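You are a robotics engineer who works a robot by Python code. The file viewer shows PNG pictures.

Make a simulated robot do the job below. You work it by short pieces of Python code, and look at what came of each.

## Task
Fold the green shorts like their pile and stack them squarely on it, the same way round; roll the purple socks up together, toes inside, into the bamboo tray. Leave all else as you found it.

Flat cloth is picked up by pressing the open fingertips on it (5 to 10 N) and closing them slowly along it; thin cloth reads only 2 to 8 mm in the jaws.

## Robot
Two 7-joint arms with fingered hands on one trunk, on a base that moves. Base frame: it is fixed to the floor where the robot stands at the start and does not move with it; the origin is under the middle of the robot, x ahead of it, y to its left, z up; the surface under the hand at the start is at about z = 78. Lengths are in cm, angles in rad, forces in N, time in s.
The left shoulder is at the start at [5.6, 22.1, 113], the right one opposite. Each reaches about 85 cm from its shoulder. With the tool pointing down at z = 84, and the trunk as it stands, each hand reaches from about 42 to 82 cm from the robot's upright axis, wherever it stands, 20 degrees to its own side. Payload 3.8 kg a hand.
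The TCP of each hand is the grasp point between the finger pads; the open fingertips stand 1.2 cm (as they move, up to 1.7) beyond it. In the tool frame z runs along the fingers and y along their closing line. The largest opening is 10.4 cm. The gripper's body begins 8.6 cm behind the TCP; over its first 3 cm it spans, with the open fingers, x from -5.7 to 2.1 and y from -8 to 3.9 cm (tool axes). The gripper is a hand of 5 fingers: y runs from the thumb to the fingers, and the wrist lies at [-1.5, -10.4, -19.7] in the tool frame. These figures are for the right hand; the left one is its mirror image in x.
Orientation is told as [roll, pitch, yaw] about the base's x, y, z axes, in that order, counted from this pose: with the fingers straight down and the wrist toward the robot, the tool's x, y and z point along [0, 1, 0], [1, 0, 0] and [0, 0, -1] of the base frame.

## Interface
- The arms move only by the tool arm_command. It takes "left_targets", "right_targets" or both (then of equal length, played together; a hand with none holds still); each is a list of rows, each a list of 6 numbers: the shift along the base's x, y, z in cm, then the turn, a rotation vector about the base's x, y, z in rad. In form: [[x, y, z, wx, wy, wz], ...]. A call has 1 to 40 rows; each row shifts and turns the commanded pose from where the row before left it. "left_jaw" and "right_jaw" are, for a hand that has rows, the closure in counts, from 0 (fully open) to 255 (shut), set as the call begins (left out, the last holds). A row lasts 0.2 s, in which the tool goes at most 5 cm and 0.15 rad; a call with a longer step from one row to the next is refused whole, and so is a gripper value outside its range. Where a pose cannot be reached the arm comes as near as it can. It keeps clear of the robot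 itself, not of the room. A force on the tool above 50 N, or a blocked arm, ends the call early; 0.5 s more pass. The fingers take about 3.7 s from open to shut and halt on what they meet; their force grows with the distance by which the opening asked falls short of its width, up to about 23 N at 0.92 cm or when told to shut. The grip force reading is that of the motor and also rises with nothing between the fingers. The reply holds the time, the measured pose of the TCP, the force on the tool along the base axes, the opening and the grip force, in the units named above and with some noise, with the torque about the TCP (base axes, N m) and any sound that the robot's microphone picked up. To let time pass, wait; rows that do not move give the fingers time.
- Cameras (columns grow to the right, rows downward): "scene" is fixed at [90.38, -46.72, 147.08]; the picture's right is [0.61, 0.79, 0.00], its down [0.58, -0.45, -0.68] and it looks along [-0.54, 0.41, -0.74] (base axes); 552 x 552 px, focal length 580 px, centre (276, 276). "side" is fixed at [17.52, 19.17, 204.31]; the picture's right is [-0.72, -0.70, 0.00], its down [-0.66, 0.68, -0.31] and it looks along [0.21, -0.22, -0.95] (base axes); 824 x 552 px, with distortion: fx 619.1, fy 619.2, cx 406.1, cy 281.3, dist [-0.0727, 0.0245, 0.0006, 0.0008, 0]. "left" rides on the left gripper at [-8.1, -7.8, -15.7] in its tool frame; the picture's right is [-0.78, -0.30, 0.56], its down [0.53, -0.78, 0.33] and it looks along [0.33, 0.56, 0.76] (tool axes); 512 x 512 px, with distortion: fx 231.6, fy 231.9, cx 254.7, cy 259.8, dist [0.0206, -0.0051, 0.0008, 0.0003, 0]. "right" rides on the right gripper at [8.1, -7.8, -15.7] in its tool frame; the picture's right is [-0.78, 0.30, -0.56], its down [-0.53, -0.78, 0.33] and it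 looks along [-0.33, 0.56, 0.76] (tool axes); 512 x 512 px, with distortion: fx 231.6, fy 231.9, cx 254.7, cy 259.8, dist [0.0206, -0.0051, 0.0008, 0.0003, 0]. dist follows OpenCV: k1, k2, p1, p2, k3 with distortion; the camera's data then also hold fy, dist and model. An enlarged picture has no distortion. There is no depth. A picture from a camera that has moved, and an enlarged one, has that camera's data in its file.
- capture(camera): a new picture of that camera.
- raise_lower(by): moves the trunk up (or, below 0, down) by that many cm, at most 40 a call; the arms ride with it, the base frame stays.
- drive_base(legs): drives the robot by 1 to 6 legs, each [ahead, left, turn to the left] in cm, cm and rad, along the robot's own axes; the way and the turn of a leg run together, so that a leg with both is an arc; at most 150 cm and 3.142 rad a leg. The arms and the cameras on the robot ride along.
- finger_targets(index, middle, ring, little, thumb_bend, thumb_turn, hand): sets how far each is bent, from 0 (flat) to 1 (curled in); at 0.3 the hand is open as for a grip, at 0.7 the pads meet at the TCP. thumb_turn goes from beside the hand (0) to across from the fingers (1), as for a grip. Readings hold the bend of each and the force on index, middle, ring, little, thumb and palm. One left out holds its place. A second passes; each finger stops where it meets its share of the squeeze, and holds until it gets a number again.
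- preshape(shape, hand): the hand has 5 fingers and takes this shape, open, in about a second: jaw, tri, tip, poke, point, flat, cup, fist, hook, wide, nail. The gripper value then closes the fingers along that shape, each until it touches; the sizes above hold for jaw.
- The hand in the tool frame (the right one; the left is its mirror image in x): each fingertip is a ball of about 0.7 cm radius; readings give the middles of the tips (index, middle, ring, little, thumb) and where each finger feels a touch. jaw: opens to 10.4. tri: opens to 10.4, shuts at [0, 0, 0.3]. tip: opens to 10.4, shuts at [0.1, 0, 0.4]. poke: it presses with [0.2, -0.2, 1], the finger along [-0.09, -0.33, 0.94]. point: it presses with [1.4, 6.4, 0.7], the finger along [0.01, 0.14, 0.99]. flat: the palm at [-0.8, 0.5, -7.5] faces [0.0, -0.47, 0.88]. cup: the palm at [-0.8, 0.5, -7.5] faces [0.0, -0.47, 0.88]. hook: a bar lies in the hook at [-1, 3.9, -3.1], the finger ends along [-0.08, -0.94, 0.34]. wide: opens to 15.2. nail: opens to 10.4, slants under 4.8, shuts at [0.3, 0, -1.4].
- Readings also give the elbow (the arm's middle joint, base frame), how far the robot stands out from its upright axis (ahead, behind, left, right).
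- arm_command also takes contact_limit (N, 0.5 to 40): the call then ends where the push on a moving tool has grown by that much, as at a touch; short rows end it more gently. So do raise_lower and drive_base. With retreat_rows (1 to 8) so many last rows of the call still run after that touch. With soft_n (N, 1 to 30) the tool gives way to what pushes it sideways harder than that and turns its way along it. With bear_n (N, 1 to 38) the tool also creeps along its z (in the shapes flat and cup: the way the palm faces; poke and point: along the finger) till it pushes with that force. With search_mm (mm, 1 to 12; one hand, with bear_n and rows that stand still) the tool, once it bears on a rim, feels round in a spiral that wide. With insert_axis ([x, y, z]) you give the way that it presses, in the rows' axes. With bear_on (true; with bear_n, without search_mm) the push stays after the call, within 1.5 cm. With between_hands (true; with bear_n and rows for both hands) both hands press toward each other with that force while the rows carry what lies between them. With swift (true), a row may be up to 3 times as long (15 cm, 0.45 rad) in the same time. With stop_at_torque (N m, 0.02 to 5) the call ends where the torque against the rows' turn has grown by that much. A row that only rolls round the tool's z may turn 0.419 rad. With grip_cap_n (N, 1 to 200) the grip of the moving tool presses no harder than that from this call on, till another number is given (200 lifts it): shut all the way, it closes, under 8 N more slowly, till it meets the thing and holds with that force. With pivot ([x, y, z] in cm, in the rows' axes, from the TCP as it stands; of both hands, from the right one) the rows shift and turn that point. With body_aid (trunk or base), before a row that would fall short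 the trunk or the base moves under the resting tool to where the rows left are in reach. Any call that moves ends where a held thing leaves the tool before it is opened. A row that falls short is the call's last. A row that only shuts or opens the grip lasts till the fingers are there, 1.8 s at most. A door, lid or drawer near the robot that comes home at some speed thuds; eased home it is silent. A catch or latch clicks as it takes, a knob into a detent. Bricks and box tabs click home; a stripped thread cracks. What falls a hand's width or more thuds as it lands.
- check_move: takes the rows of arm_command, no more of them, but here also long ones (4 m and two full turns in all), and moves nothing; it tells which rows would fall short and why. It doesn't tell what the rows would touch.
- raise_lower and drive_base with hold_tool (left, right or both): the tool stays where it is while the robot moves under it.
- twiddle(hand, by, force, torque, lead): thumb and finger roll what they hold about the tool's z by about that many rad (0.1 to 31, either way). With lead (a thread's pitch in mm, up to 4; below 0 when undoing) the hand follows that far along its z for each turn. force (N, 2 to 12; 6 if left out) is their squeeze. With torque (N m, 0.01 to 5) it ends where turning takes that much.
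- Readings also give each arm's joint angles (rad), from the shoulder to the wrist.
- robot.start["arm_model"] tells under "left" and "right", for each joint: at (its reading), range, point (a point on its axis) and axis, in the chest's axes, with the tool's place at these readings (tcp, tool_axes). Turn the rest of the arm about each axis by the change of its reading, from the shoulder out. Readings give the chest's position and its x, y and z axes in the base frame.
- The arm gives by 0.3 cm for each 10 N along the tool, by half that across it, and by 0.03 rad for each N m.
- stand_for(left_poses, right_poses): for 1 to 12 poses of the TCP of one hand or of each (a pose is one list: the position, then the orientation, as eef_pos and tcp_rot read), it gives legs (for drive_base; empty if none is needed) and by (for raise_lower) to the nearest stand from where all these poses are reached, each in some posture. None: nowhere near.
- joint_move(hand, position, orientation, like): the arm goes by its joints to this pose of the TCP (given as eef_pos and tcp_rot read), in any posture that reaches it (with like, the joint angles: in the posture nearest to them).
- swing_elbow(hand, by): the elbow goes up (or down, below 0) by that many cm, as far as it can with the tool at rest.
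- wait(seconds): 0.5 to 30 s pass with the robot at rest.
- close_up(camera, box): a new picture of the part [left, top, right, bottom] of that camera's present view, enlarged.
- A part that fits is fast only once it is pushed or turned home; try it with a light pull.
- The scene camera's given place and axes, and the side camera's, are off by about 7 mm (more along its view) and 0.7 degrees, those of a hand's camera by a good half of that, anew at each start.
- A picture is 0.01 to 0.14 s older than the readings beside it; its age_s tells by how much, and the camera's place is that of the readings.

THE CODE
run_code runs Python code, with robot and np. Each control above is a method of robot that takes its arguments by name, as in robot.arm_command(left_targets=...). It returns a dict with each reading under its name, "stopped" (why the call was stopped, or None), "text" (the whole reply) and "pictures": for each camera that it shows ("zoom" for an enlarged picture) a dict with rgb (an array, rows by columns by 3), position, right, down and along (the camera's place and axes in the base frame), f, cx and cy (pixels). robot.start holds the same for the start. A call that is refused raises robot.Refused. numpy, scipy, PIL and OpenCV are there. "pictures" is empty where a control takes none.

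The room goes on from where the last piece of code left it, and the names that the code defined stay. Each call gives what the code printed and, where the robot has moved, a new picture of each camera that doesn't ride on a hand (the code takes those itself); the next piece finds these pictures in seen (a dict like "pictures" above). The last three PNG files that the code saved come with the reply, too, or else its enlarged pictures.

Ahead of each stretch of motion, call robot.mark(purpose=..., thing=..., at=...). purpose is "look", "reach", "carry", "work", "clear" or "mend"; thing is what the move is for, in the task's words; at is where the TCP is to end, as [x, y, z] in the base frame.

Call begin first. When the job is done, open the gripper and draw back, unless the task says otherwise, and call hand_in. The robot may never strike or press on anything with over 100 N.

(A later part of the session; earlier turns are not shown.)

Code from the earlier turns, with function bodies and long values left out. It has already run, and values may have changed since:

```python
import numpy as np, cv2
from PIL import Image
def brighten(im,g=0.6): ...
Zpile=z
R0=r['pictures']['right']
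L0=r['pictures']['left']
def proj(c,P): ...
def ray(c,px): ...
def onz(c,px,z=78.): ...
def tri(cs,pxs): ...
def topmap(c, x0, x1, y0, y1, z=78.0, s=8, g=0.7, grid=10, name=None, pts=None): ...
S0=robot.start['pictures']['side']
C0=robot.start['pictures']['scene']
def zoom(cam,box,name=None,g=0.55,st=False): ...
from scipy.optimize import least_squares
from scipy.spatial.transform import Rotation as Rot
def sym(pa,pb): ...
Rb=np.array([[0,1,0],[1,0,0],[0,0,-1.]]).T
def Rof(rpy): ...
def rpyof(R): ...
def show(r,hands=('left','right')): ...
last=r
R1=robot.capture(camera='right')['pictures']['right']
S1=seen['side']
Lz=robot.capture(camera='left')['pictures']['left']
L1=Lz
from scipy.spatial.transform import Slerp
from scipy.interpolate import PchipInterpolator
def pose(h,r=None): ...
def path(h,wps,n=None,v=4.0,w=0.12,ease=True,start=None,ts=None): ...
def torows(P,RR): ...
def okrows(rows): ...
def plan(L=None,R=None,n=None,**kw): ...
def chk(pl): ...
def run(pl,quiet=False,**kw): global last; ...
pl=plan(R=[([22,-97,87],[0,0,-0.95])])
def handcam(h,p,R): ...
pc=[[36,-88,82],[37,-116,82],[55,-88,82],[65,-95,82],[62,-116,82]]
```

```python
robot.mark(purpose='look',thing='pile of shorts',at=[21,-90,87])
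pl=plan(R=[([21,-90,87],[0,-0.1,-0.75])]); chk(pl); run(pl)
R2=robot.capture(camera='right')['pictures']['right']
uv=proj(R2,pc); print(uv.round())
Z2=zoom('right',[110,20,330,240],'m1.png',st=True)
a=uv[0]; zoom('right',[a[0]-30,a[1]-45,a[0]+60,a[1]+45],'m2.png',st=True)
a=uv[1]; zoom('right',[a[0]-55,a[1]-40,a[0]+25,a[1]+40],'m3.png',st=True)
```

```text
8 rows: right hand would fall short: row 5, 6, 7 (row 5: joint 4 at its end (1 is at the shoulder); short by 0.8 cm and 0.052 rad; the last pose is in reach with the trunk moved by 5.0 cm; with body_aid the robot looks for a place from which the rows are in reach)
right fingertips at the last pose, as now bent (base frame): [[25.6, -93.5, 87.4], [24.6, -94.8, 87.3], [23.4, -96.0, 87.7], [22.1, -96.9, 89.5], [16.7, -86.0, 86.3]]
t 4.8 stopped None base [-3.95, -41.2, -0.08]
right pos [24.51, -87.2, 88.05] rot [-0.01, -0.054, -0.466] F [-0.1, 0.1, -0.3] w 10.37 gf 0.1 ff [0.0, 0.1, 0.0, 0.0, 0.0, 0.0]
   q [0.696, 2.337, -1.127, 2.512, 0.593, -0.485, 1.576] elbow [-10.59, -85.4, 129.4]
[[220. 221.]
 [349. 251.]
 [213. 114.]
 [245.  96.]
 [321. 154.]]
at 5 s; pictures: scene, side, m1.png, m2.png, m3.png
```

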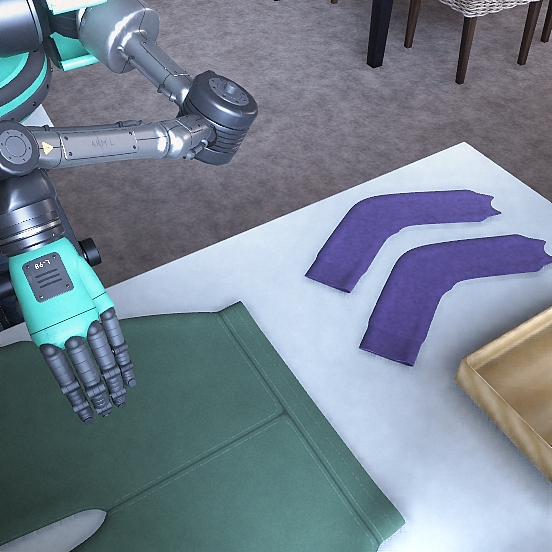

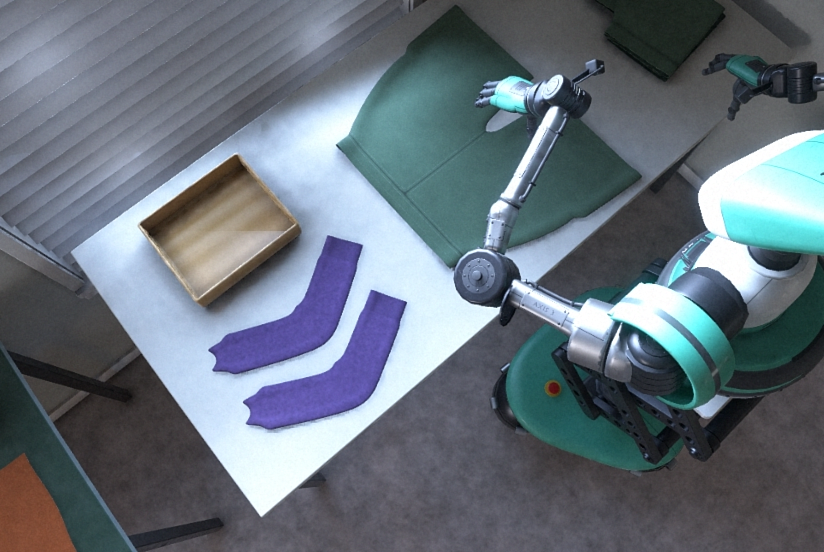

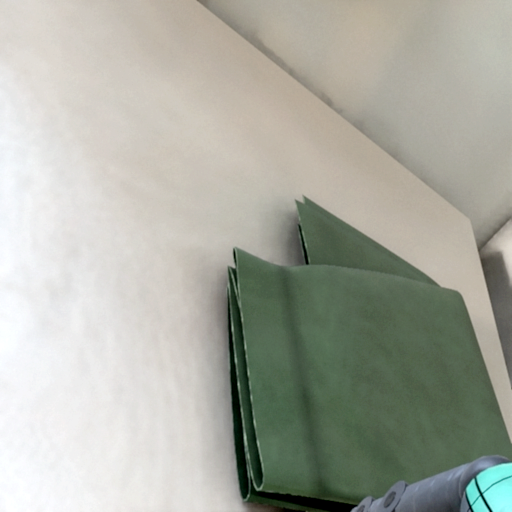

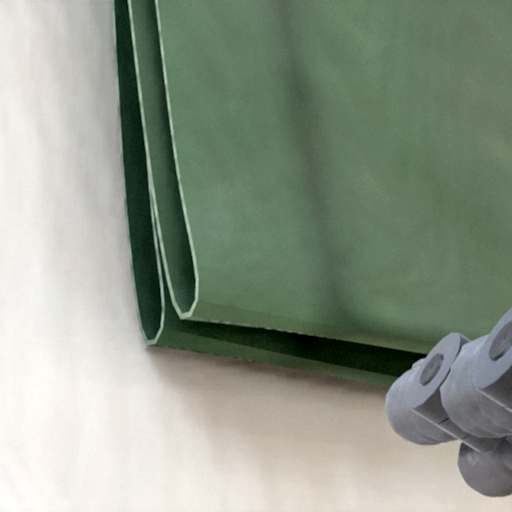

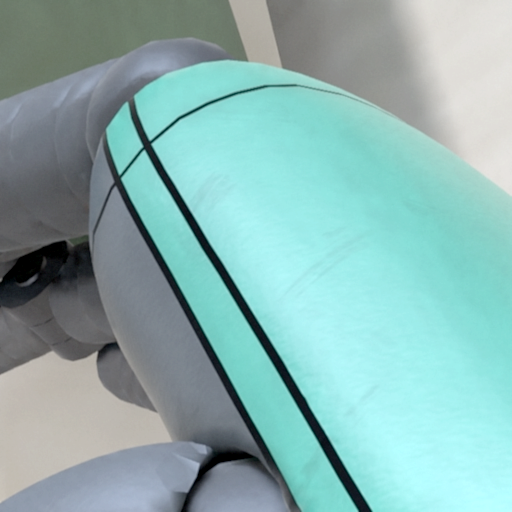

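```python
def inreach(pl):
    r=robot.check_move(**pl); ok='fall short' not in r['text']
    if not ok: print(len(list(pl.values())[0]),'rows:',r['text'][:420])
    return ok
for p,o in [([24,-96,87],[0,-0.15,-0.85]),([23,-97,86],[0,-0.2,-0.85]),([22,-98,86],[0,-0.2,-0.8])]:
    c=handcam('right',p,Rof(o)); print(p,o,c['position'].round(1),proj(c,pc).round().tolist(), inreach(plan(R=[(p,o)])))
zoom('right',[200,85,280,165],'m1.png',st=True)
zoom('right',[270,110,340,180],'m2.png',st=True)
```

```text
[24, -96, 87] [0, -0.15, -0.85] [ 23.4 -83.1 101.4] [[83.0, 218.0], [282.0, 203.0], [21.0, 51.0], [78.0, 19.0], [220.0, 93.0]] True
[23, -97, 86] [0, -0.2, -0.85] [ 22.  -83.6  99.8] [[62.0, 203.0], [275.0, 199.0], [1.0, 35.0], [64.0, 12.0], [211.0, 92.0]] True
[22, -98, 86] [0, -0.2, -0.8] [ 20.3 -84.6  99.8] [[51.0, 187.0], [273.0, 199.0], [7.0, 29.0], [73.0, 12.0], [214.0, 94.0]] True
at 5 s; pictures: scene, side, m1.png, m2.png
```

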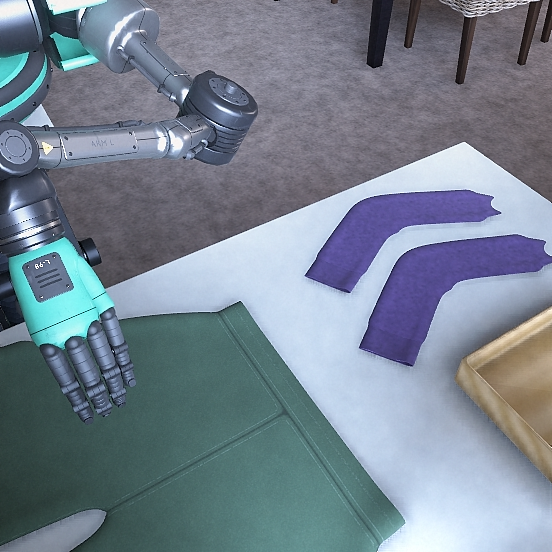

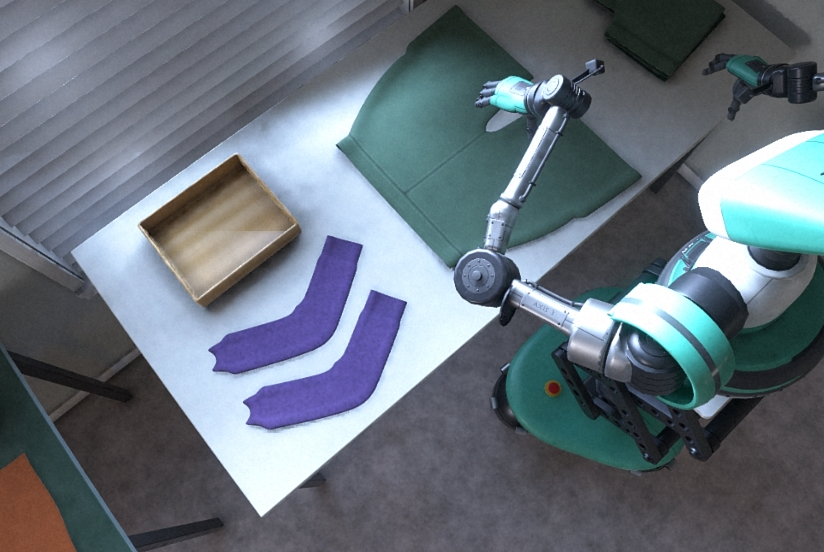

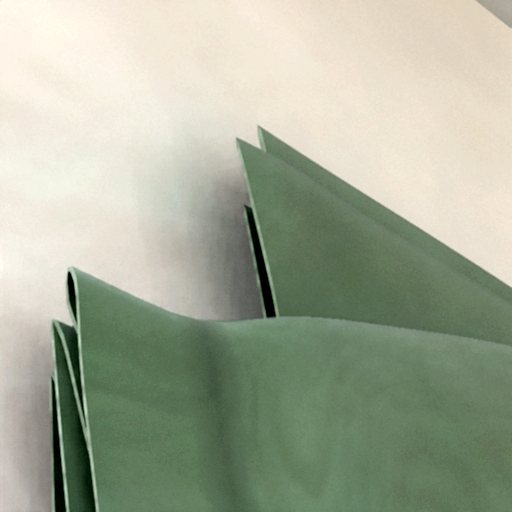

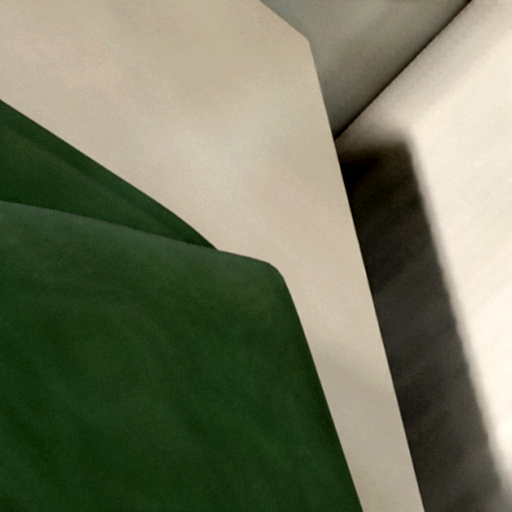

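```python
robot.mark(purpose='look',thing='pile of shorts',at=[22,-97.5,86])
pl=plan(R=[([22,-97.5,86],[0,-0.2,-0.8])])
if inreach(pl): run(pl)
R3=robot.capture(camera='right')['pictures']['right']
uv=proj(R3,pc); print(uv.round())
Z3=zoom('right',[0,0,310,260],'m1.png',st=True)
a=uv[1]; Z3b=zoom('right',[a[0]-70,a[1]-35,a[0]+20,a[1]+45],'m2.png',st=True)
a=uv[0]; Z3c=zoom('right',[a[0]-10,a[1]-50,a[0]+160,a[1]+60],'m3.png',st=True)
```

```text
t 6.2 stopped None base [-3.95, -41.2, -0.08]
right pos [22.0, -97.48, 86.0] rot [-0.003, -0.194, -0.792] F [0.0, 0.1, -0.3] w 10.37 gf 0.1 ff [0.1, 0.1, 0.1, 0.1, 0.1, 0.1]
   q [0.939, 2.264, -1.464, 2.358, 0.297, -0.623, 1.827] elbow [-13.81, -86.6, 124.91]
[[ 61. 187.]
 [276. 201.]
 [ 17.  30.]
 [ 80.  13.]
 [218.  95.]]
at 6 s; pictures: scene, side, m1.png, m2.png, m3.png
```

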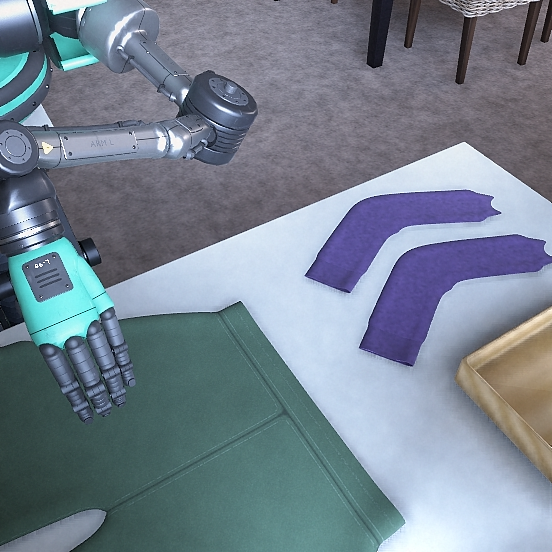

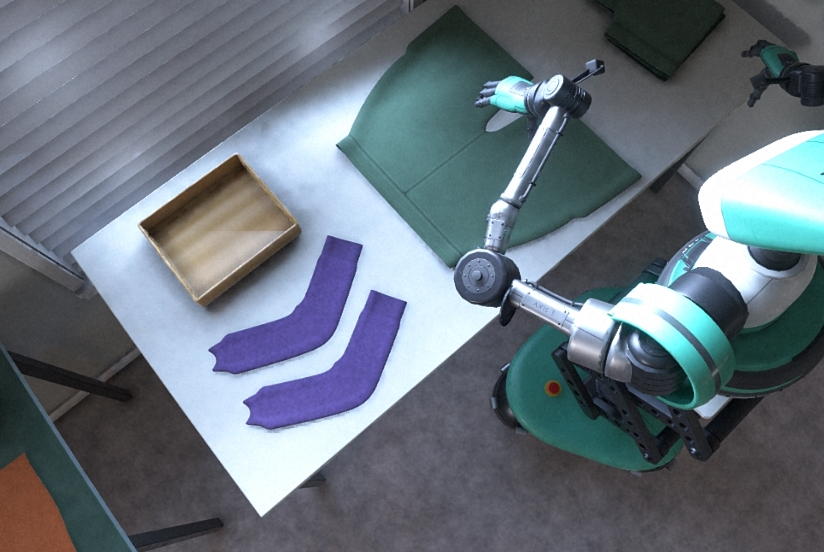

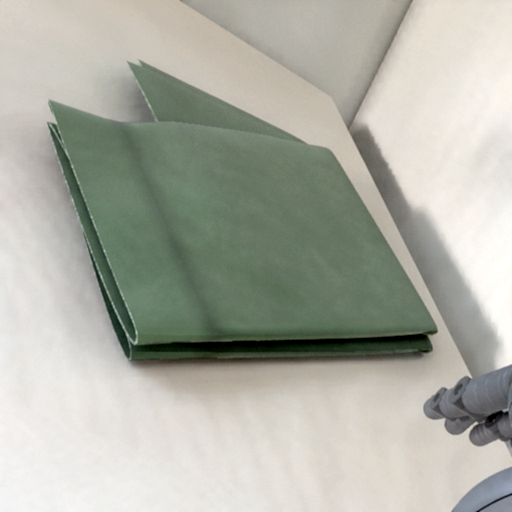

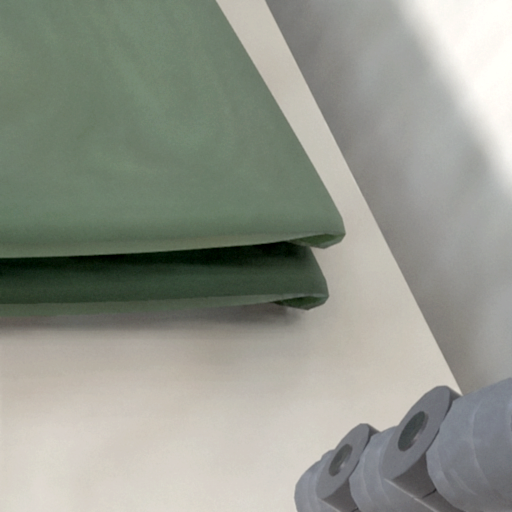

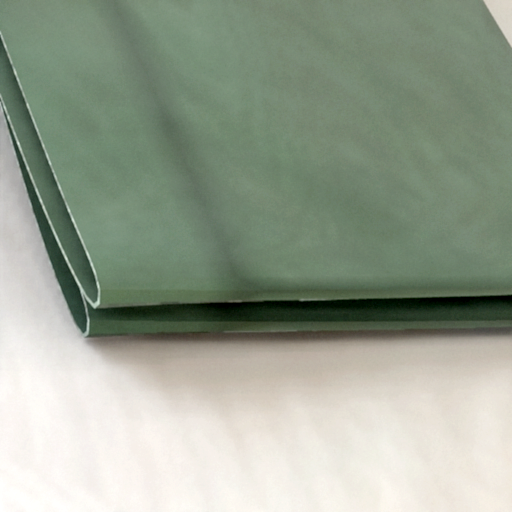

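```python
def T(*a):
    cs=a[0::2]; px=a[1::2]; p=tri(cs,px); return p.round(1), [np.round(proj(c,p)-x,0).tolist() for c,x in zip(cs,px)]
print('A',T(Z3,(137,341),Z2,(262,487)), T(Z3,(137,341),Z2,(262,487),Zpile,(444,352)))
print('B',T(Z3,(437,330),Zpile,(704,44)))
print('C',T(Z3,(49,100),Z2,(235,248)),T(Z3,(49,100),Z2,(235,248),Zpile,(162,157)))
print('D',T(Z3,(127,62),Z2,(295,200)),T(Z3,(139,61),Z2,(303,196)))
print('E',T(Z3,(331,149),Z2,(461,292)))
print('A low',T(Z3,(131,360),Z2,(247,502)))
topmap(Z3,25,75,-125,-80,z=81.5,s=16,name='m1.png',grid=5)
topmap(L1,20,95,-80,-10,z=78.5,s=11,name='m2.png',grid=5)
topmap(S1,20,95,-80,-10,z=78.5,s=11,name='m3.png',grid=5)
```

```text
A (array([ 36.5, -89.9,  79.3]), [[1.0, -2.0], [-1.0, 2.0]]) (array([ 35.6, -89.5,  80.8]), [[0.0, -7.0], [7.0, 2.0], [-4.0, 11.0]])
B (array([  37.9, -116.1,   81. ]), [[8.0, -0.0], [-15.0, 9.0]])
C (array([ 55.7, -89. ,  79.2]), [[0.0, -1.0], [-1.0, 1.0]]) (array([ 54.8, -89.1,  80.2]), [[4.0, -6.0], [7.0, -0.0], [-7.0, 16.0]])
D (array([ 66.5, -95.4,  78.6]), [[1.0, -1.0], [-1.0, 1.0]]) (array([ 68.8, -96.8,  78. ]), [[1.0, -1.0], [-1.0, 1.0]])
E (array([  67.3, -116.3,   79. ]), [[1.0, -1.0], [-1.0, 0.0]])
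A low (array([ 36.3, -89.7,  77.7]), [[0.0, -2.0], [-1.0, 1.0]])
at 6 s; pictures: m1.png, m2.png, m3.png
```

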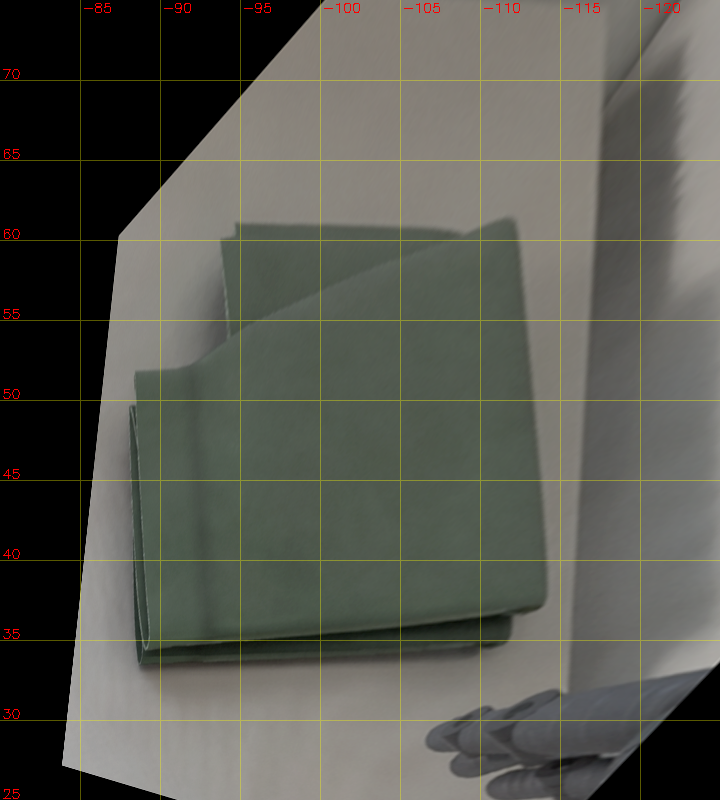

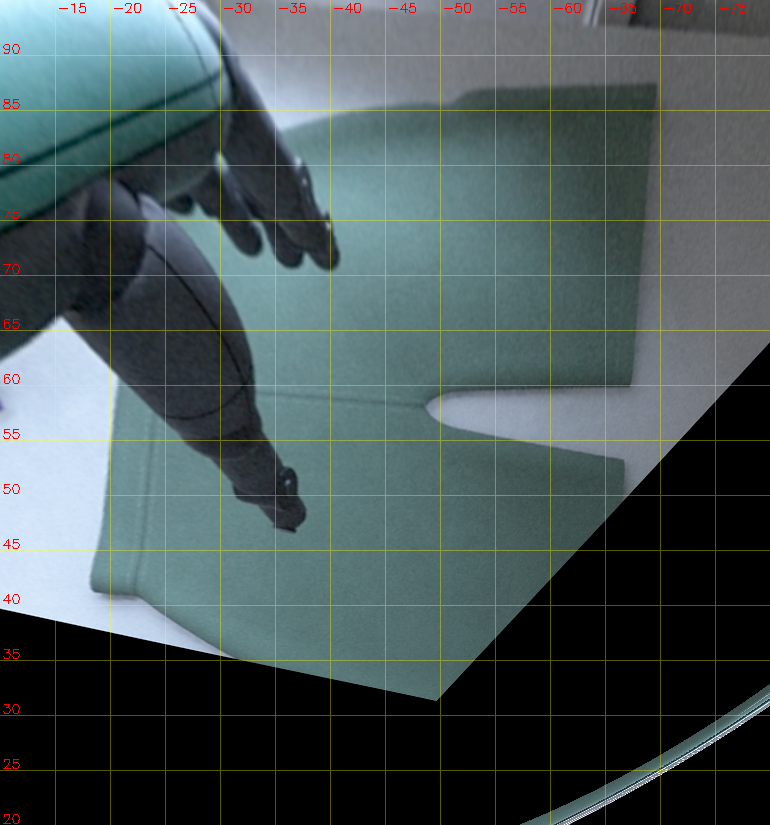

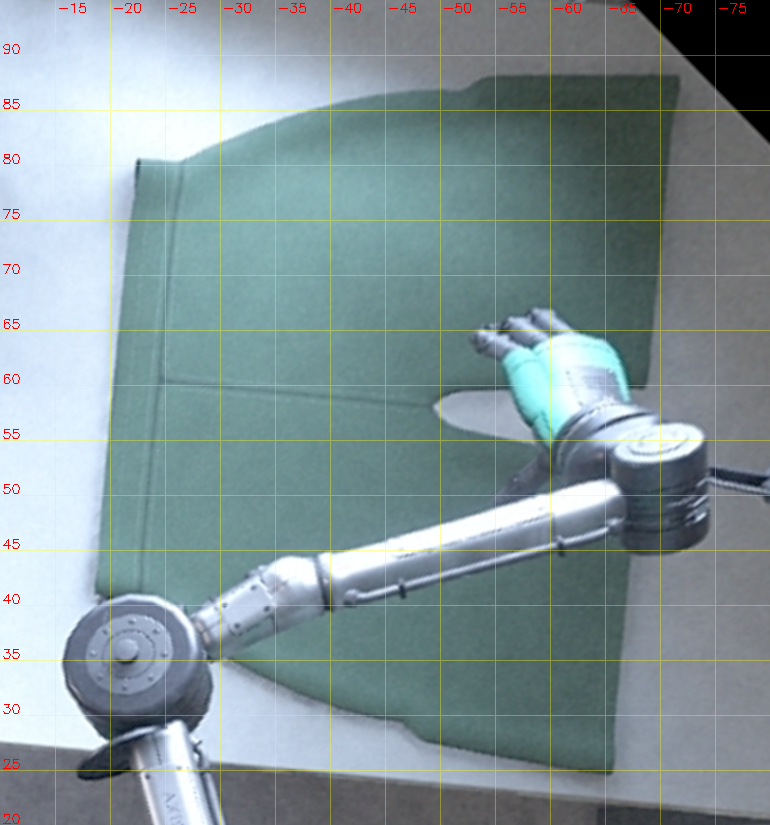

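```python
AM=robot.start['arm_model']
def fk_chest(h,q):
    m=AM[h]; R=np.eye(3); t=np.zeros(3); pts=[]
    for i in range(7):
        a=np.array(m['axis'][i]); a=a/np.linalg.norm(a); p=np.array(m['point'][i])
        pts.append(R@p+t)
        Ri=Rot.from_rotvec(a*(q[i]-m['at'][i])).as_matrix()
        t=t+R@(p-Ri@p); R=R@Ri
    return R@np.array(m['tcp'])+t, R@np.array(m['tool_axes']).T, np.array(pts)
def chest(base,dz=0,pitch=0.161,cx=1.41):
    Rz=Rot.from_euler('z',base[2]).as_matrix()
    return np.array([base[0],base[1],113.6+dz])+Rz@np.array([cx,0,0]), Rz@Rot.from_euler('y',pitch).as_matrix()
def chest_now(r=None):
    r=r or last
    return np.array(r['chest position']),np.array(r['chest axes']).T
def fk(h,q,ch):
    p,R,pts=fk_chest(h,q); return ch[0]+ch[1]@p, ch[1]@R, ch[0]+pts@ch[1].T
for h in ('left','right'):
    p,R,pts=fk(h,last[h+'_joint angles'],chest_now()); print(p.round(1),last[h+'_eef_pos'],rpyof(R).round(2),pts[3].round(1))
print(chest_now(),chest(last['robot x, y, heading']))
def ik(h,p,R,ch,q0=None,mar=0.06,w=0.02):
    rg=np.array(AM[h]['range']); lo=rg[:,0]+mar; hi=rg[:,1]-mar; lo[3]=0.35
    q0=np.clip(np.array(q0 if q0 is not None else [1.0,1.2,-1.0,1.7,0.6,-0.9,1.2]),lo+1e-3,hi-1e-3)
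    def f(q):
        pp,RR,_=fk(h,q,ch); return np.r_[pp-p,20*Rot.from_matrix(RR@R.T).as_rotvec(),w*(q-q0)]
    s=least_squares(f,q0,bounds=(lo,hi),max_nfev=60)
    return s.x,np.linalg.norm(s.fun[:6])
for nm,L,R in [('place',[[62,-114,82,0,0,-1.5],[62,-88,106,0,0,-1.5]],[[41,-115,82,0,0,-1.5],[41,-89,106,0,0,-1.5]]),
   ('pick nodrag',[[83,-48,79,0,0,-1.65]],[[61,-46,79,0,0,-1.65]]),
   ('pick drag20',[[63,-46,79,0,0,-1.65]],[[41,-44,79,0,0,-1.65]]),
   ('grasp1',[[44,-22,79,0,0,-0.08]],[[29,-61,79,0,0,-0.08]])]:
    r=robot.stand_for(left_poses=L,right_poses=R); print(nm,r['text'].replace('\n',' '))
```

```text
[ 51.2 -44.2  96.1] [51.24, -44.24, 96.14] [ 0.    0.01 -0.08] [ 30.5 -13.2 103.8]
[ 22.  -97.5  86.1] [22.0, -97.48, 86.0] [-0.   -0.2  -0.79] [-13.8 -86.6 124.9]
(array([ -2.52, -40.94, 113.59]), array([[ 9.836e-01,  8.410e-02,  1.596e-01],
       [-8.300e-02,  9.965e-01, -1.360e-02],
       [-1.602e-01,  1.000e-04,  9.871e-01]])) (array([ -2.54450959, -41.31267972, 113.6       ]), array([[ 0.98391054,  0.07991469,  0.15979265],
       [-0.07888119,  0.99680171, -0.01281075],
       [-0.16030535,  0.        ,  0.98706747]]))
place legs: [[15.0, -37.5, 0.0], [0.0, 0.0, -0.524]] by: -10.0
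pick nodrag legs: None by: None
pick drag20 legs: [[15.0, 0.0, 0.0]] by: -10.0
grasp1 legs: [] by: 10.0
at 6 s; pictures: scene, side
```

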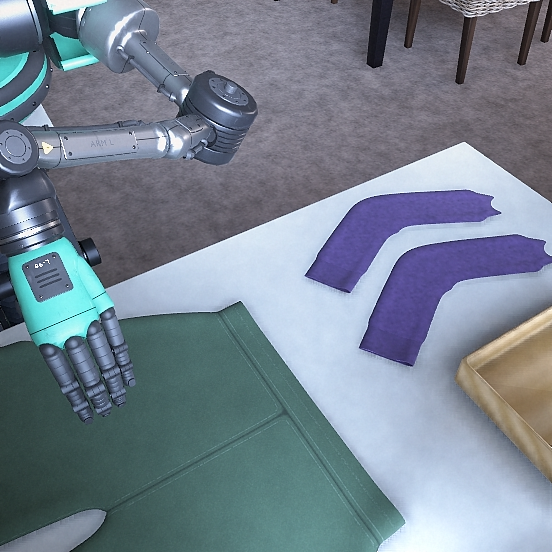

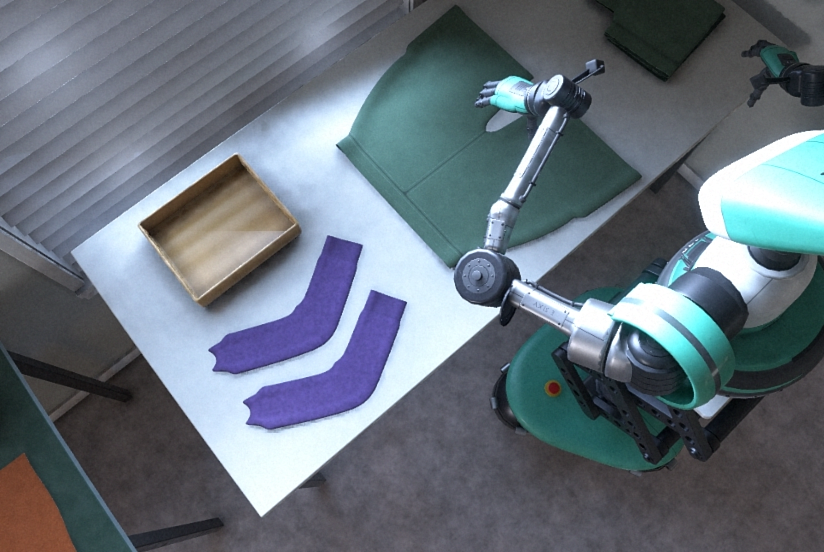

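```python
def edge(y): return 28.4+0.105*y
def Rt(yaw,roll=0,pitch=0):
    # yaw about z, then in the yawed frame: pitch (neg = fingers ahead), roll about the closing line (pos = fingers to the hand's left)
    return Rot.from_euler('z',yaw).as_matrix()@Rot.from_euler('y',pitch).as_matrix()@Rot.from_euler('x',roll).as_matrix()@Rb
def sw(h,p,R,ch):
    s=1 if h=='right' else -1
    w=np.array(p)+R@np.array([-1.5*s,-10.4,-19.7]); sh=ch[0]+ch[1]@np.array([3.97,-22.1*s,0]); return np.linalg.norm(w-sh)
def scan(PL,PR,ys,hs,clear=24,dzs=(0,)):
    for dz in dzs:
      for y in ys:
        for hd in hs:
            b=(edge(y)-clear,y,hd); ch=chest(b,dz); s=''
            for h,PP in (('left',PL),('right',PR)):
                for p,R in PP:
                    q,e=ik(h,np.array(p),R,ch); s+=' %s d%.0f e%.1f'%(h[0],sw(h,p,R,ch),e)
            print(dz,np.round(b,2),s)
print('place'); scan([([63,-115,82],Rt(-1.4,0.1))],[([41,-116,82],Rt(-1.4,0.1))],[-65,-75,-85],[-0.5,-0.8,-1.1])
print('pick'); scan([([63,-46,79],Rt(-1.55,0.1))],[([41,-44,79],Rt(-1.55,0.1))],[-5,-15,-25],[-0.5,-0.8,-1.1])
```

```text
place
0 [ -2.43 -65.    -0.5 ]  l d75 e10.0 r d50 e0.0
0 [ -2.43 -65.    -0.8 ]  l d68 e4.7 r d56 e0.0
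0 [ -2.43 -65.    -1.1 ]  l d62 e0.0 r d63 e1.0
0 [ -3.48 -75.    -0.5 ]  l d69 e4.8 r d48 e0.0
0 [ -3.48 -75.    -0.8 ]  l d62 e0.0 r d54 e0.0
0 [ -3.48 -75.    -1.1 ]  l d56 e0.0 r d60 e0.8
0 [ -4.52 -85.    -0.5 ]  l d63 e0.7 r d48 e0.0
0 [ -4.52 -85.    -0.8 ]  l d57 e0.0 r d54 e0.0
0 [ -4.52 -85.    -1.1 ]  l d51 e0.0 r d59 e2.5
pick
0 [ 3.88 -5.   -0.5 ]  l d66 e2.7 r d42 e0.0
0 [ 3.88 -5.   -0.8 ]  l d59 e0.0 r d49 e0.0
0 [ 3.88 -5.   -1.1 ]  l d53 e0.0 r d55 e0.0
0 [  2.82 -15.    -0.5 ]  l d60 e0.0 r d43 e0.0
0 [  2.82 -15.    -0.8 ]  l d53 e0.0 r d49 e0.0
0 [  2.82 -15.    -1.1 ]  l d48 e0.0 r d54 e0.0
0 [  1.77 -25.    -0.5 ]  l d55 e0.0 r d46 e0.0
0 [  1.77 -25.    -0.8 ]  l d49 e0.0 r d51 e0.0
0 [  1.77 -25.    -1.1 ]  l d44 e0.0 r d55 e3.0
at 6 s; pictures: none, as the robot has not moved
```

```python
def corner(c,guess,z=78.2,half=4,s=30):
    return topmap(c,guess[0]-half,guess[0]+half,guess[1]-half,guess[1]+half,z=z,s=s,grid=1 if False else 0)
G={'wn':(41,-18),'wf':(80.3,-21),'cr':(58,-48.5),'hn':(25.3,-65.3),'hf':(87.5,-70),'in':(53,-67),'if':(60,-68)}
cams={'S0':S0,'S1':S1,'C0':C0,'R0':R0,'R1':R1,'L0':L0,'L1':L1}
rows_=[]
for cn,c in cams.items():
    rows_.append(np.hstack([cv2.putText(corner(c,g,s=20).copy(),cn+k,(2,12),0,0.45,(255,0,0),1) for k,g in G.items()]))
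im=np.vstack(rows_)
for i in range(7):
    for j in range(7): cv2.drawMarker(im,(j*160+80,i*160+80),(255,255,0),cv2.MARKER_CROSS,8,1)
Image.fromarray(im).save('m1.png')
for b,PL,PR in [((-29,-37,-0.08),[([43.8,-22,79],Rt(-0.08)),([26,-20.5,83],Rt(-0.08)),([31,-21,89],Rt(-0.08))],[([28.5,-61,79],Rt(-0.15)),([10.5,-59.5,83],Rt(-0.15)),([27,-61,96],Rt(-0.1))]),
                ((-5,-39,-0.08),[([57,-23,81],Rt(-0.08,0,0.5)),([64,-23.5,80],Rt(-0.08,0,0.3))],[([63,-64,81],Rt(0,0,0.4)),([70,-64,80],Rt(0,0,0.1))])]:
    ch=chest(b)
    for h,PP in (('left',PL),('right',PR)):
        q=last[h+'_joint angles']
        for p,R in PP:
            q,e=ik(h,np.array(p),R,ch,q); print(h,p,'d%.0f e%.1f'%(sw(h,p,R,ch),e),q.round(2))
```

```text
left [43.8, -22, 79] d57 e0.0 [ 1.21  0.46 -1.02  0.99  0.73 -0.97  0.5 ]
left [26, -20.5, 83] d39 e0.0 [ 0.97  1.   -1.    1.98  0.68 -1.22  0.93]
left [31, -21, 89] d43 e0.0 [ 1.14  0.88 -0.96  1.81  0.79 -1.32  0.8 ]
right [28.5, -61, 79] d46 e0.0 [ 1.36  0.86 -1.5   1.69  0.72 -1.04  1.13]
right [10.5, -59.5, 83] d27 e0.0 [ 1.3   1.26 -1.52  2.43  0.57 -1.28  1.4 ]
right [27, -61, 96] d42 e0.0 [ 1.58  0.95 -1.31  1.85  1.01 -1.33  0.94]
left [57, -23, 81] d56 e0.0 [ 1.24  0.48 -0.94  1.08  0.95 -1.53  0.42]
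left [64, -23.5, 80] d59 e0.0 [ 1.3   0.38 -0.96  0.83  0.87 -1.27  0.34]
right [63, -64, 81] d63 e0.9 [ 1.58  0.17 -1.63  0.35  1.56 -1.13  0.11]
right [70, -64, 80] d64 e1.7 [ 1.63  0.14 -2.16  0.35  2.04 -0.68  0.13]
at 6 s; pictures: m1.png
```

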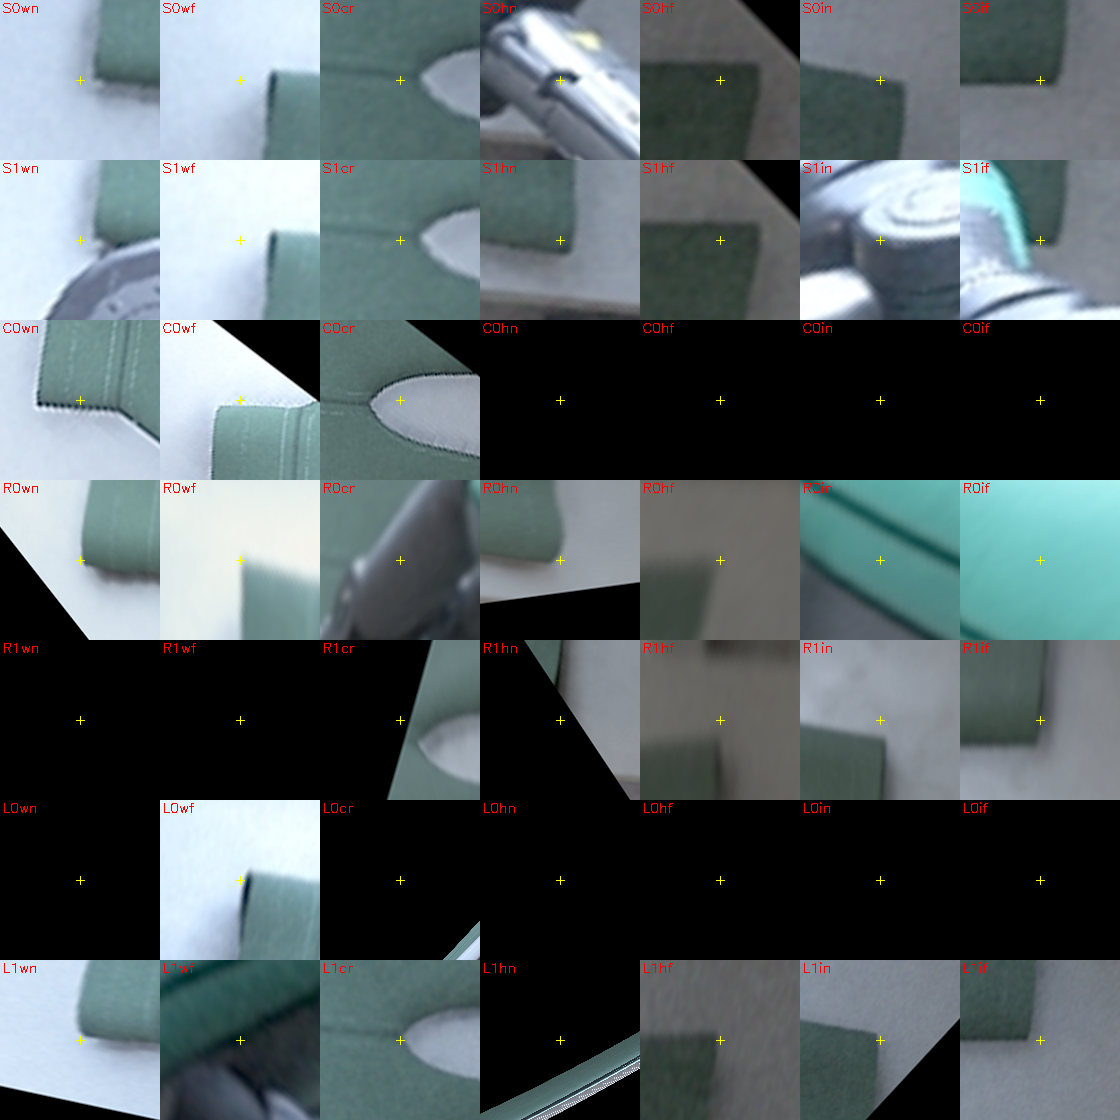

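```python
off={'S0':{'wn':(13,-3),'wf':(32,-9),'cr':(21,-3),'hf':(40,-17),'in':(25,5),'if':(17,4)},'S1':{'hn':(12,13)},
'C0':{'wn':(-43,5),'wf':(-23,6),'cr':(-29,4)},'R0':{'wn':(2,5),'wf':(3,-2),'hn':(2,0),'hf':(-4,5)},
'R1':{'cr':(19,25),'hf':(-1,18),'in':(6,19),'if':(-1,23)},'L0':{'wf':(6,-8)},
'L1':{'wn':(-1,-4),'cr':(5,1),'hf':(-3,-6),'in':(-1,-6),'if':(-10,0)}}
kind={'S':'side','C':'scene','R':'right','L':'left'}
OBS=[]
for cn,d in off.items():
    for k,(du,dv) in d.items():
        P=[G[k][0]-dv/20,G[k][1]-du/20,78.2]; OBS.append((kind[cn[0]],cams[cn],k,proj(cams[cn],P)))
for k,a in {'A':[('right',Z3,(137,341)),('right',Z2,(262,487)),('side',Zpile,(444,352))],'B':[('right',Z3,(437,330)),('side',Zpile,(704,44))],
  'C':[('right',Z3,(49,100)),('right',Z2,(235,248)),('side',Zpile,(162,157))],'D':[('right',Z3,(127,62)),('right',Z2,(295,200))],'E':[('right',Z3,(331,149)),('right',Z2,(461,292))],
  'Al':[('right',Z3,(131,360)),('right',Z2,(247,502)),('side',Zpile,(429,373))],
  's1':[('scene',C0,(305,275)),('side',S0,(407,302)),('left',L0,(456,417))],'s2':[('scene',C0,(350,292)),('side',S0,(370,290)),('left',L0,(379,355))],
  's3':[('scene',C0,(360,349)),('side',S1,(363,245)),('left',L0,(382,274)),('right',R0,(64,55))],'s4':[('scene',C0,(414,366)),('side',S1,(328,236)),('left',L0,(331,250)),('right',R0,(72,13))],
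  'tc':[('scene',C0,(464,142)),('side',S0,(262,517))]}.items():
    for kd,c,px in a: OBS.append((kd,c,k,np.array(px,float)))
def fix(c,e):
    c=dict(c); A=np.array([c['right'],c['down'],c['along']]).T
    c['position']=c['position']+A@e[:3]; A2=A@Rot.from_rotvec(e[3:]).as_matrix()
    c['right'],c['down'],c['along']=A2.T; return c
KN=['side','scene','left','right']
def BA(OBS,ztab=(78,0.7),fixed={}):
    names=sorted({o[2] for o in OBS}-set(fixed)); P0=[]
    for n in names:
        o=[o for o in OBS if o[2]==n][0]; P0.append(onz(o[1],o[3],78.5))
    def unpack(x): return {k:x[6*i:6*i+6] for i,k in enumerate(KN)},x[24],{**{n:x[25+3*i:28+3*i] for i,n in enumerate(names)},**fixed}
    def f(x):
        E,zt,P=unpack(x); res=[]
        for kd,c,k,px in OBS:
            cc=fix(c,E[kd]); d=np.linalg.norm(P[k]-cc['position']); sig=np.hypot(0.2*c['f']/d,0.7)
            res+=list((proj(cc,P[k])-px)/sig)
        for k in KN:
            s=1 if k in('side','scene') else 0.55
            res+=list(E[k][:3]/(np.array([0.6,0.6,1.0])*s))+list(E[k][3:]/(0.010*s))
        res.append((zt-ztab[0])/ztab[1])
        for n in names:
            if n in G or n[0]=='s': res.append((P[n][2]-zt-0.5)/0.2)
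            if n=='tc': res.append((P[n][2]-zt)/0.1)
            if n=='Al': res.append((P[n][2]-zt-0.4)/0.3)
        return np.array(res)
    s=least_squares(f,np.r_[np.zeros(24),78,np.ravel(P0)]); print('rms',np.sqrt(np.mean(s.fun**2)).round(2))
    return unpack(s.x)
ERR,ZT,PTS=BA(OBS)
print(ZT); 
for k in ERR: print(k,ERR[k].round(3))
for k in PTS: print(k,PTS[k].round(1))
```

```text
rms 0.48
77.6340666581164
side [-0.11  -0.241  0.874 -0.006 -0.002 -0.007]
scene [-0.533  0.459 -0.662 -0.002 -0.011 -0.01 ]
left [-0.075  0.203 -0.288  0.     0.     0.003]
right [-0.047 -0.213 -0.239 -0.001 -0.002  0.007]
A [ 36.5 -89.6  79.8]
Al [ 36.5 -89.5  78. ]
B [  38.2 -115.4   80.8]
C [ 55.5 -88.8  79.8]
D [ 66.5 -95.2  79. ]
E [  66.8 -115.7   79.6]
cr [ 57.9 -48.6  77.9]
hf [ 87.8 -70.   78.1]
hn [ 25.1 -65.   78.2]
if [ 59.8 -67.6  78. ]
in [ 53. -67.  78.]
s1 [42.3 -6.2 78.1]
s2 [49.6 -2.8 78.2]
s3 [58.2 -8.6 78. ]
s4 [65.2 -4.7 78.2]
tc [32.2 44.  77.6]
wf [ 80.1 -21.2  78.5]
wn [ 40.9 -17.7  78.3]
at 6 s; pictures: none, as the robot has not moved
```

```python
ZT=77.6
def cam(name): return fix(robot.capture(camera=name)['pictures'][name],ERR[name])
def zoomf(camn,box,name=None,g=0.6,st=False): return fix(zoom(camn,box,name,g,st),ERR[camn])
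def drive_to(x,y,hd,**kw):
    global last
    bx,by,bh=last['robot x, y, heading']; dth=hd-bh
    d=np.array([x-bx,y-by]); m=bh+dth/2
    k=1 if abs(dth)<1e-3 else (dth/2)/np.sin(dth/2)
    a=k*(d[0]*np.cos(m)+d[1]*np.sin(m)); l=k*(-d[0]*np.sin(m)+d[1]*np.cos(m))
    r=robot.drive_base(legs=[[float(a),float(l),float(dth)]],**kw); last=r; show(r); return r
robot.mark(purpose='reach',thing='green shorts',at=[28.9,-61.5,82])
drive_to(-28,-37.5,-0.08)
pl=plan(L=[([41,-24,87],Rt(-0.08)),([44,-21.2,82],Rt(-0.08))],R=[([23,-67,87],Rt(-0.25)),([28.9,-61.5,82],Rt(-0.15))])
if inreach(pl): run(pl,left_jaw=147,right_jaw=147)
print(last['left_fingertips'],last['right_fingertips'])
```

```text
t 8.6 stopped None base [-28.61, -36.93, -0.094]
left pos [27.01, -40.85, 96.12] rot [0.001, 0.005, -0.089] F [0.0, -0.2, -0.1] w 10.37 gf 0.1 ff [0.1, 0.0, 0.0, 0.0, 0.0, 0.1]
   q [1.347, 0.374, -1.058, 1.759, 0.656, -1.707, 1.061] elbow [6.5, -9.6, 103.79]
right pos [-2.7, -93.82, 85.97] rot [-0.003, -0.197, -0.801] F [-0.5, 0.1, -0.4] w 10.37 gf 0.0 ff [0.0, 0.1, 0.0, 0.0, 0.0, 0.0]
   q [0.942, 2.264, -1.47, 2.36, 0.29, -0.623, 1.831] elbow [-38.5, -82.61, 124.81]
t 12.4 stopped None base [-28.6, -36.93, -0.094]
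left pos [43.98, -21.25, 82.07] rot [-0.002, -0.002, -0.082] F [0.1, -0.3, 0.0] w 4.36 gf 0.1 ff [0.0, 0.0, 0.1, 0.0, 0.0, 0.0]
   q [1.21, 0.543, -0.974, 1.124, 0.742, -1.052, 0.513] elbow [3.89, -4.7, 101.3]
right pos [28.83, -61.47, 82.09] rot [0.0, 0.004, -0.147] F [-0.3, 0.1, -0.4] w 4.35 gf 0.2 ff [0.0, 0.1, 0.0, 0.1, 0.1, 0.0]
   q [1.049, 0.801, -1.021, 1.737, 0.634, -1.239, 0.899] elbow [-8.6, -80.21, 100.2]
[[-0.58, 2.89, 0.4], [1.08, 3.02, 0.45], [2.68, 2.92, 0.01], [4.28, 3.28, -1.21], [-0.01, -3.04, 0.3]] [[0.65, 2.88, 0.36], [-1.08, 2.86, 0.42], [-2.78, 3.0, 0.04], [-4.34, 3.21, -1.19], [-0.03, -3.02, 0.28]]
at 12 s; pictures: scene, side
```

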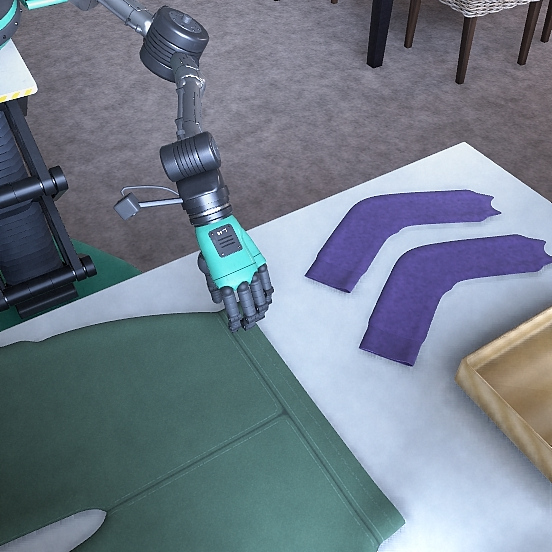

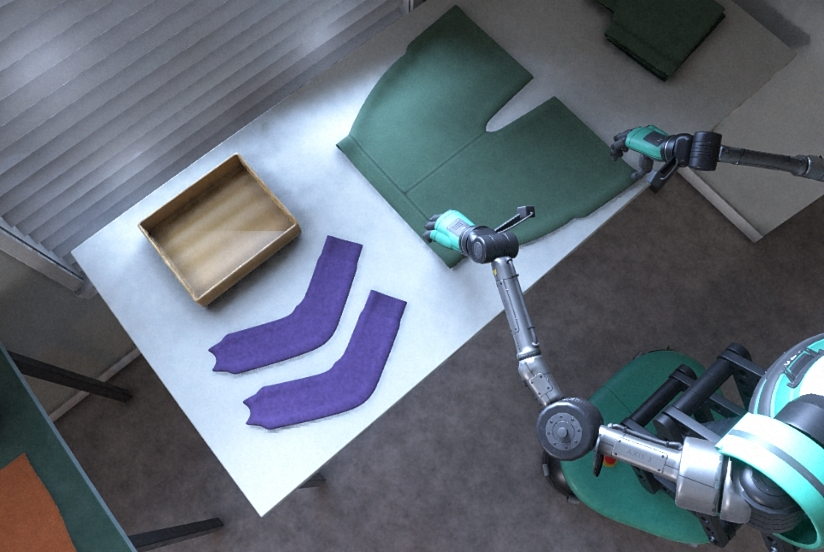

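```python
def tips(h,r=None):
    r=r or last; p,R=pose(h,r); return p+np.array(r[h+'_fingertips'])@R.T
def handview(h,name,box=None,zland=None,g=0.65,extra=None):
    box=box or ([130,200,370,440] if h=='right' else [140,200,380,440])
    z=zoomf(h,box,g=g); im=np.ascontiguousarray(brighten(z['rgb'],g))
    tp=tips(h)
    for p in tp:
        u=proj(z,p); cv2.circle(im,(int(u[0]),int(u[1])),2,(255,255,0),-1)
        if zland:
            u=proj(z,[p[0],p[1],zland]); cv2.circle(im,(int(u[0]),int(u[1])),4,(255,0,0),1)
    if extra is not None:
        for p in extra:
            u=proj(z,p); cv2.drawMarker(im,(int(u[0]),int(u[1])),(0,255,255),cv2.MARKER_CROSS,8,1)
    if name: Image.fromarray(im).save(name)
    return z,im
zl,a=handview('left',None,zland=78.1,extra=[PTS['wn']]); zr,b=handview('right',None,zland=78.1,extra=[PTS['hn']])
Image.fromarray(np.hstack([a,b])).save('m1.png')
```

```text
at 12 s; pictures: m1.png
```

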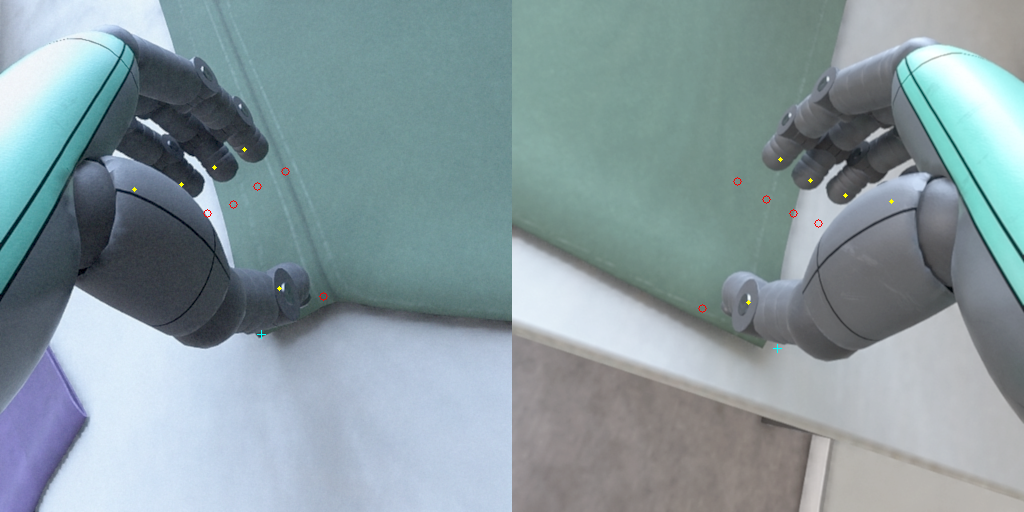

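```python
Z6=[0,0,0,0,0,0]
robot.mark(purpose='reach',thing='green shorts',at=[28.8,-61.5,79])
rows=[[0,0,-1.0,0,0,0],[0,0,-0.9,0,0,0]]+[Z6]*6
r=run({'left_targets':rows,'right_targets':rows},bear_n=7)
print(r['text'][-400:])
```

```text
t 14.2 stopped None base [-28.6, -36.93, -0.094]
left pos [44.02, -21.22, 79.02] rot [-0.002, -0.01, -0.082] F [0.3, 0.0, 7.0] w 4.36 gf 0.1 ff [0.0, 0.1, 0.0, 0.1, 0.0, 0.0]
   q [1.171, 0.517, -0.979, 1.068, 0.714, -0.977, 0.51] elbow [3.69, -5.31, 100.21]
right pos [28.82, -61.45, 78.68] rot [0.0, -0.002, -0.147] F [0.1, -0.3, 7.8] w 4.39 gf 0.1 ff [0.0, 0.0, 0.1, 0.0, 0.1, 0.0]
   q [0.997, 0.782, -1.038, 1.688, 0.578, -1.168, 0.913] elbow [-8.99, -79.7, 98.92]
9, -79.7, 98.92]
left joints allow a turn about the tool's z of: [0.873, -1.047]
right joints allow a turn about the tool's z of: [2.094, -2.094]
trunk travel left (down, up): [-20.9, 24.7]
robot x, y, heading: [-28.6, -36.93, -0.094]
stands out: [77.0, 39.0, 42.0, 49.0]
chest position: [-26.91, -37.0, 113.57]
chest axes: [[0.983, -0.0918, -0.1589], [0.093, 0.9957, 0.0], [0.1582, -0.0148, 0.9873]]
at 14 s; pictures: scene, side
```

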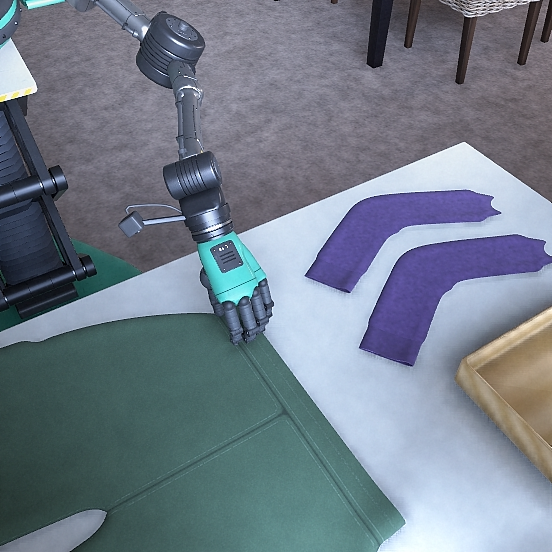

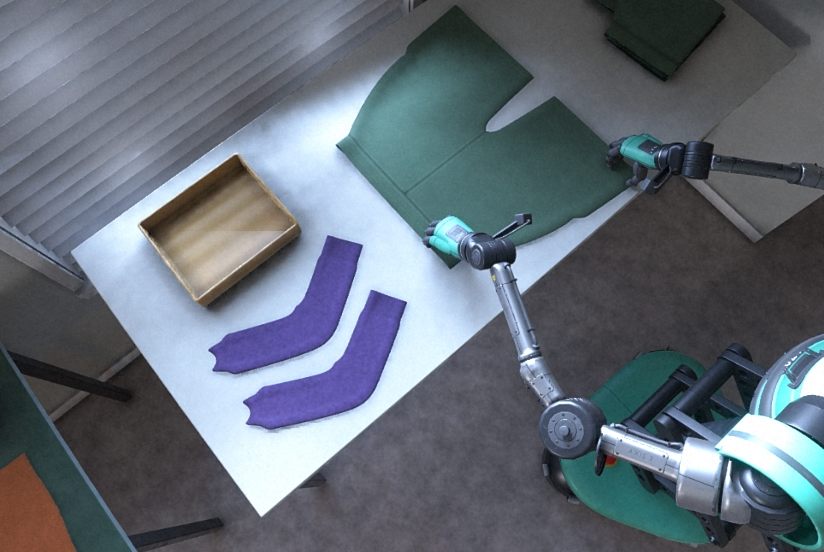

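```python
rows=[Z6]*10
r=run({'left_targets':rows,'right_targets':rows},bear_n=7,left_jaw=255,right_jaw=255)
print(r['left_fingertips'],r['right_fingertips'])
def both(name='m1.png',**kw):
    zl,a=handview('left',None,**kw); zr,b=handview('right',None,**kw)
    Image.fromarray(np.hstack([a,b])).save(name); return zl,zr
both()
```

```text
t 18.3 stopped None base [-28.6, -36.93, -0.094]
left pos [43.94, -21.37, 79.14] rot [-0.005, -0.009, -0.084] F [-1.2, -3.0, 6.7] w 0.0 gf 23.2 ff [0.0, 0.0, 0.0, 0.0, 0.1, 0.1]
   q [1.171, 0.517, -0.977, 1.072, 0.719, -0.981, 0.508] elbow [3.69, -5.31, 100.21]
right pos [28.87, -61.46, 78.72] rot [0.002, -0.005, -0.148] F [-0.1, -0.1, 7.2] w 0.0 gf 23.0 ff [0.1, 0.0, 0.0, 0.0, 0.1, 0.1]
   q [0.997, 0.78, -1.037, 1.688, 0.574, -1.168, 0.915] elbow [-8.99, -79.7, 98.92]
[[-0.41, 0.75, 0.47], [1.16, 0.58, 0.17], [2.78, 0.06, 0.06], [4.14, 0.14, -1.21], [0.03, -0.98, 0.29]] [[0.77, 0.62, 0.41], [-1.25, 0.76, 0.42], [-2.84, 0.04, 0.05], [-4.29, 0.16, -1.23], [-0.14, -0.78, 0.3]]
at 18 s; pictures: scene, side, m1.png
```

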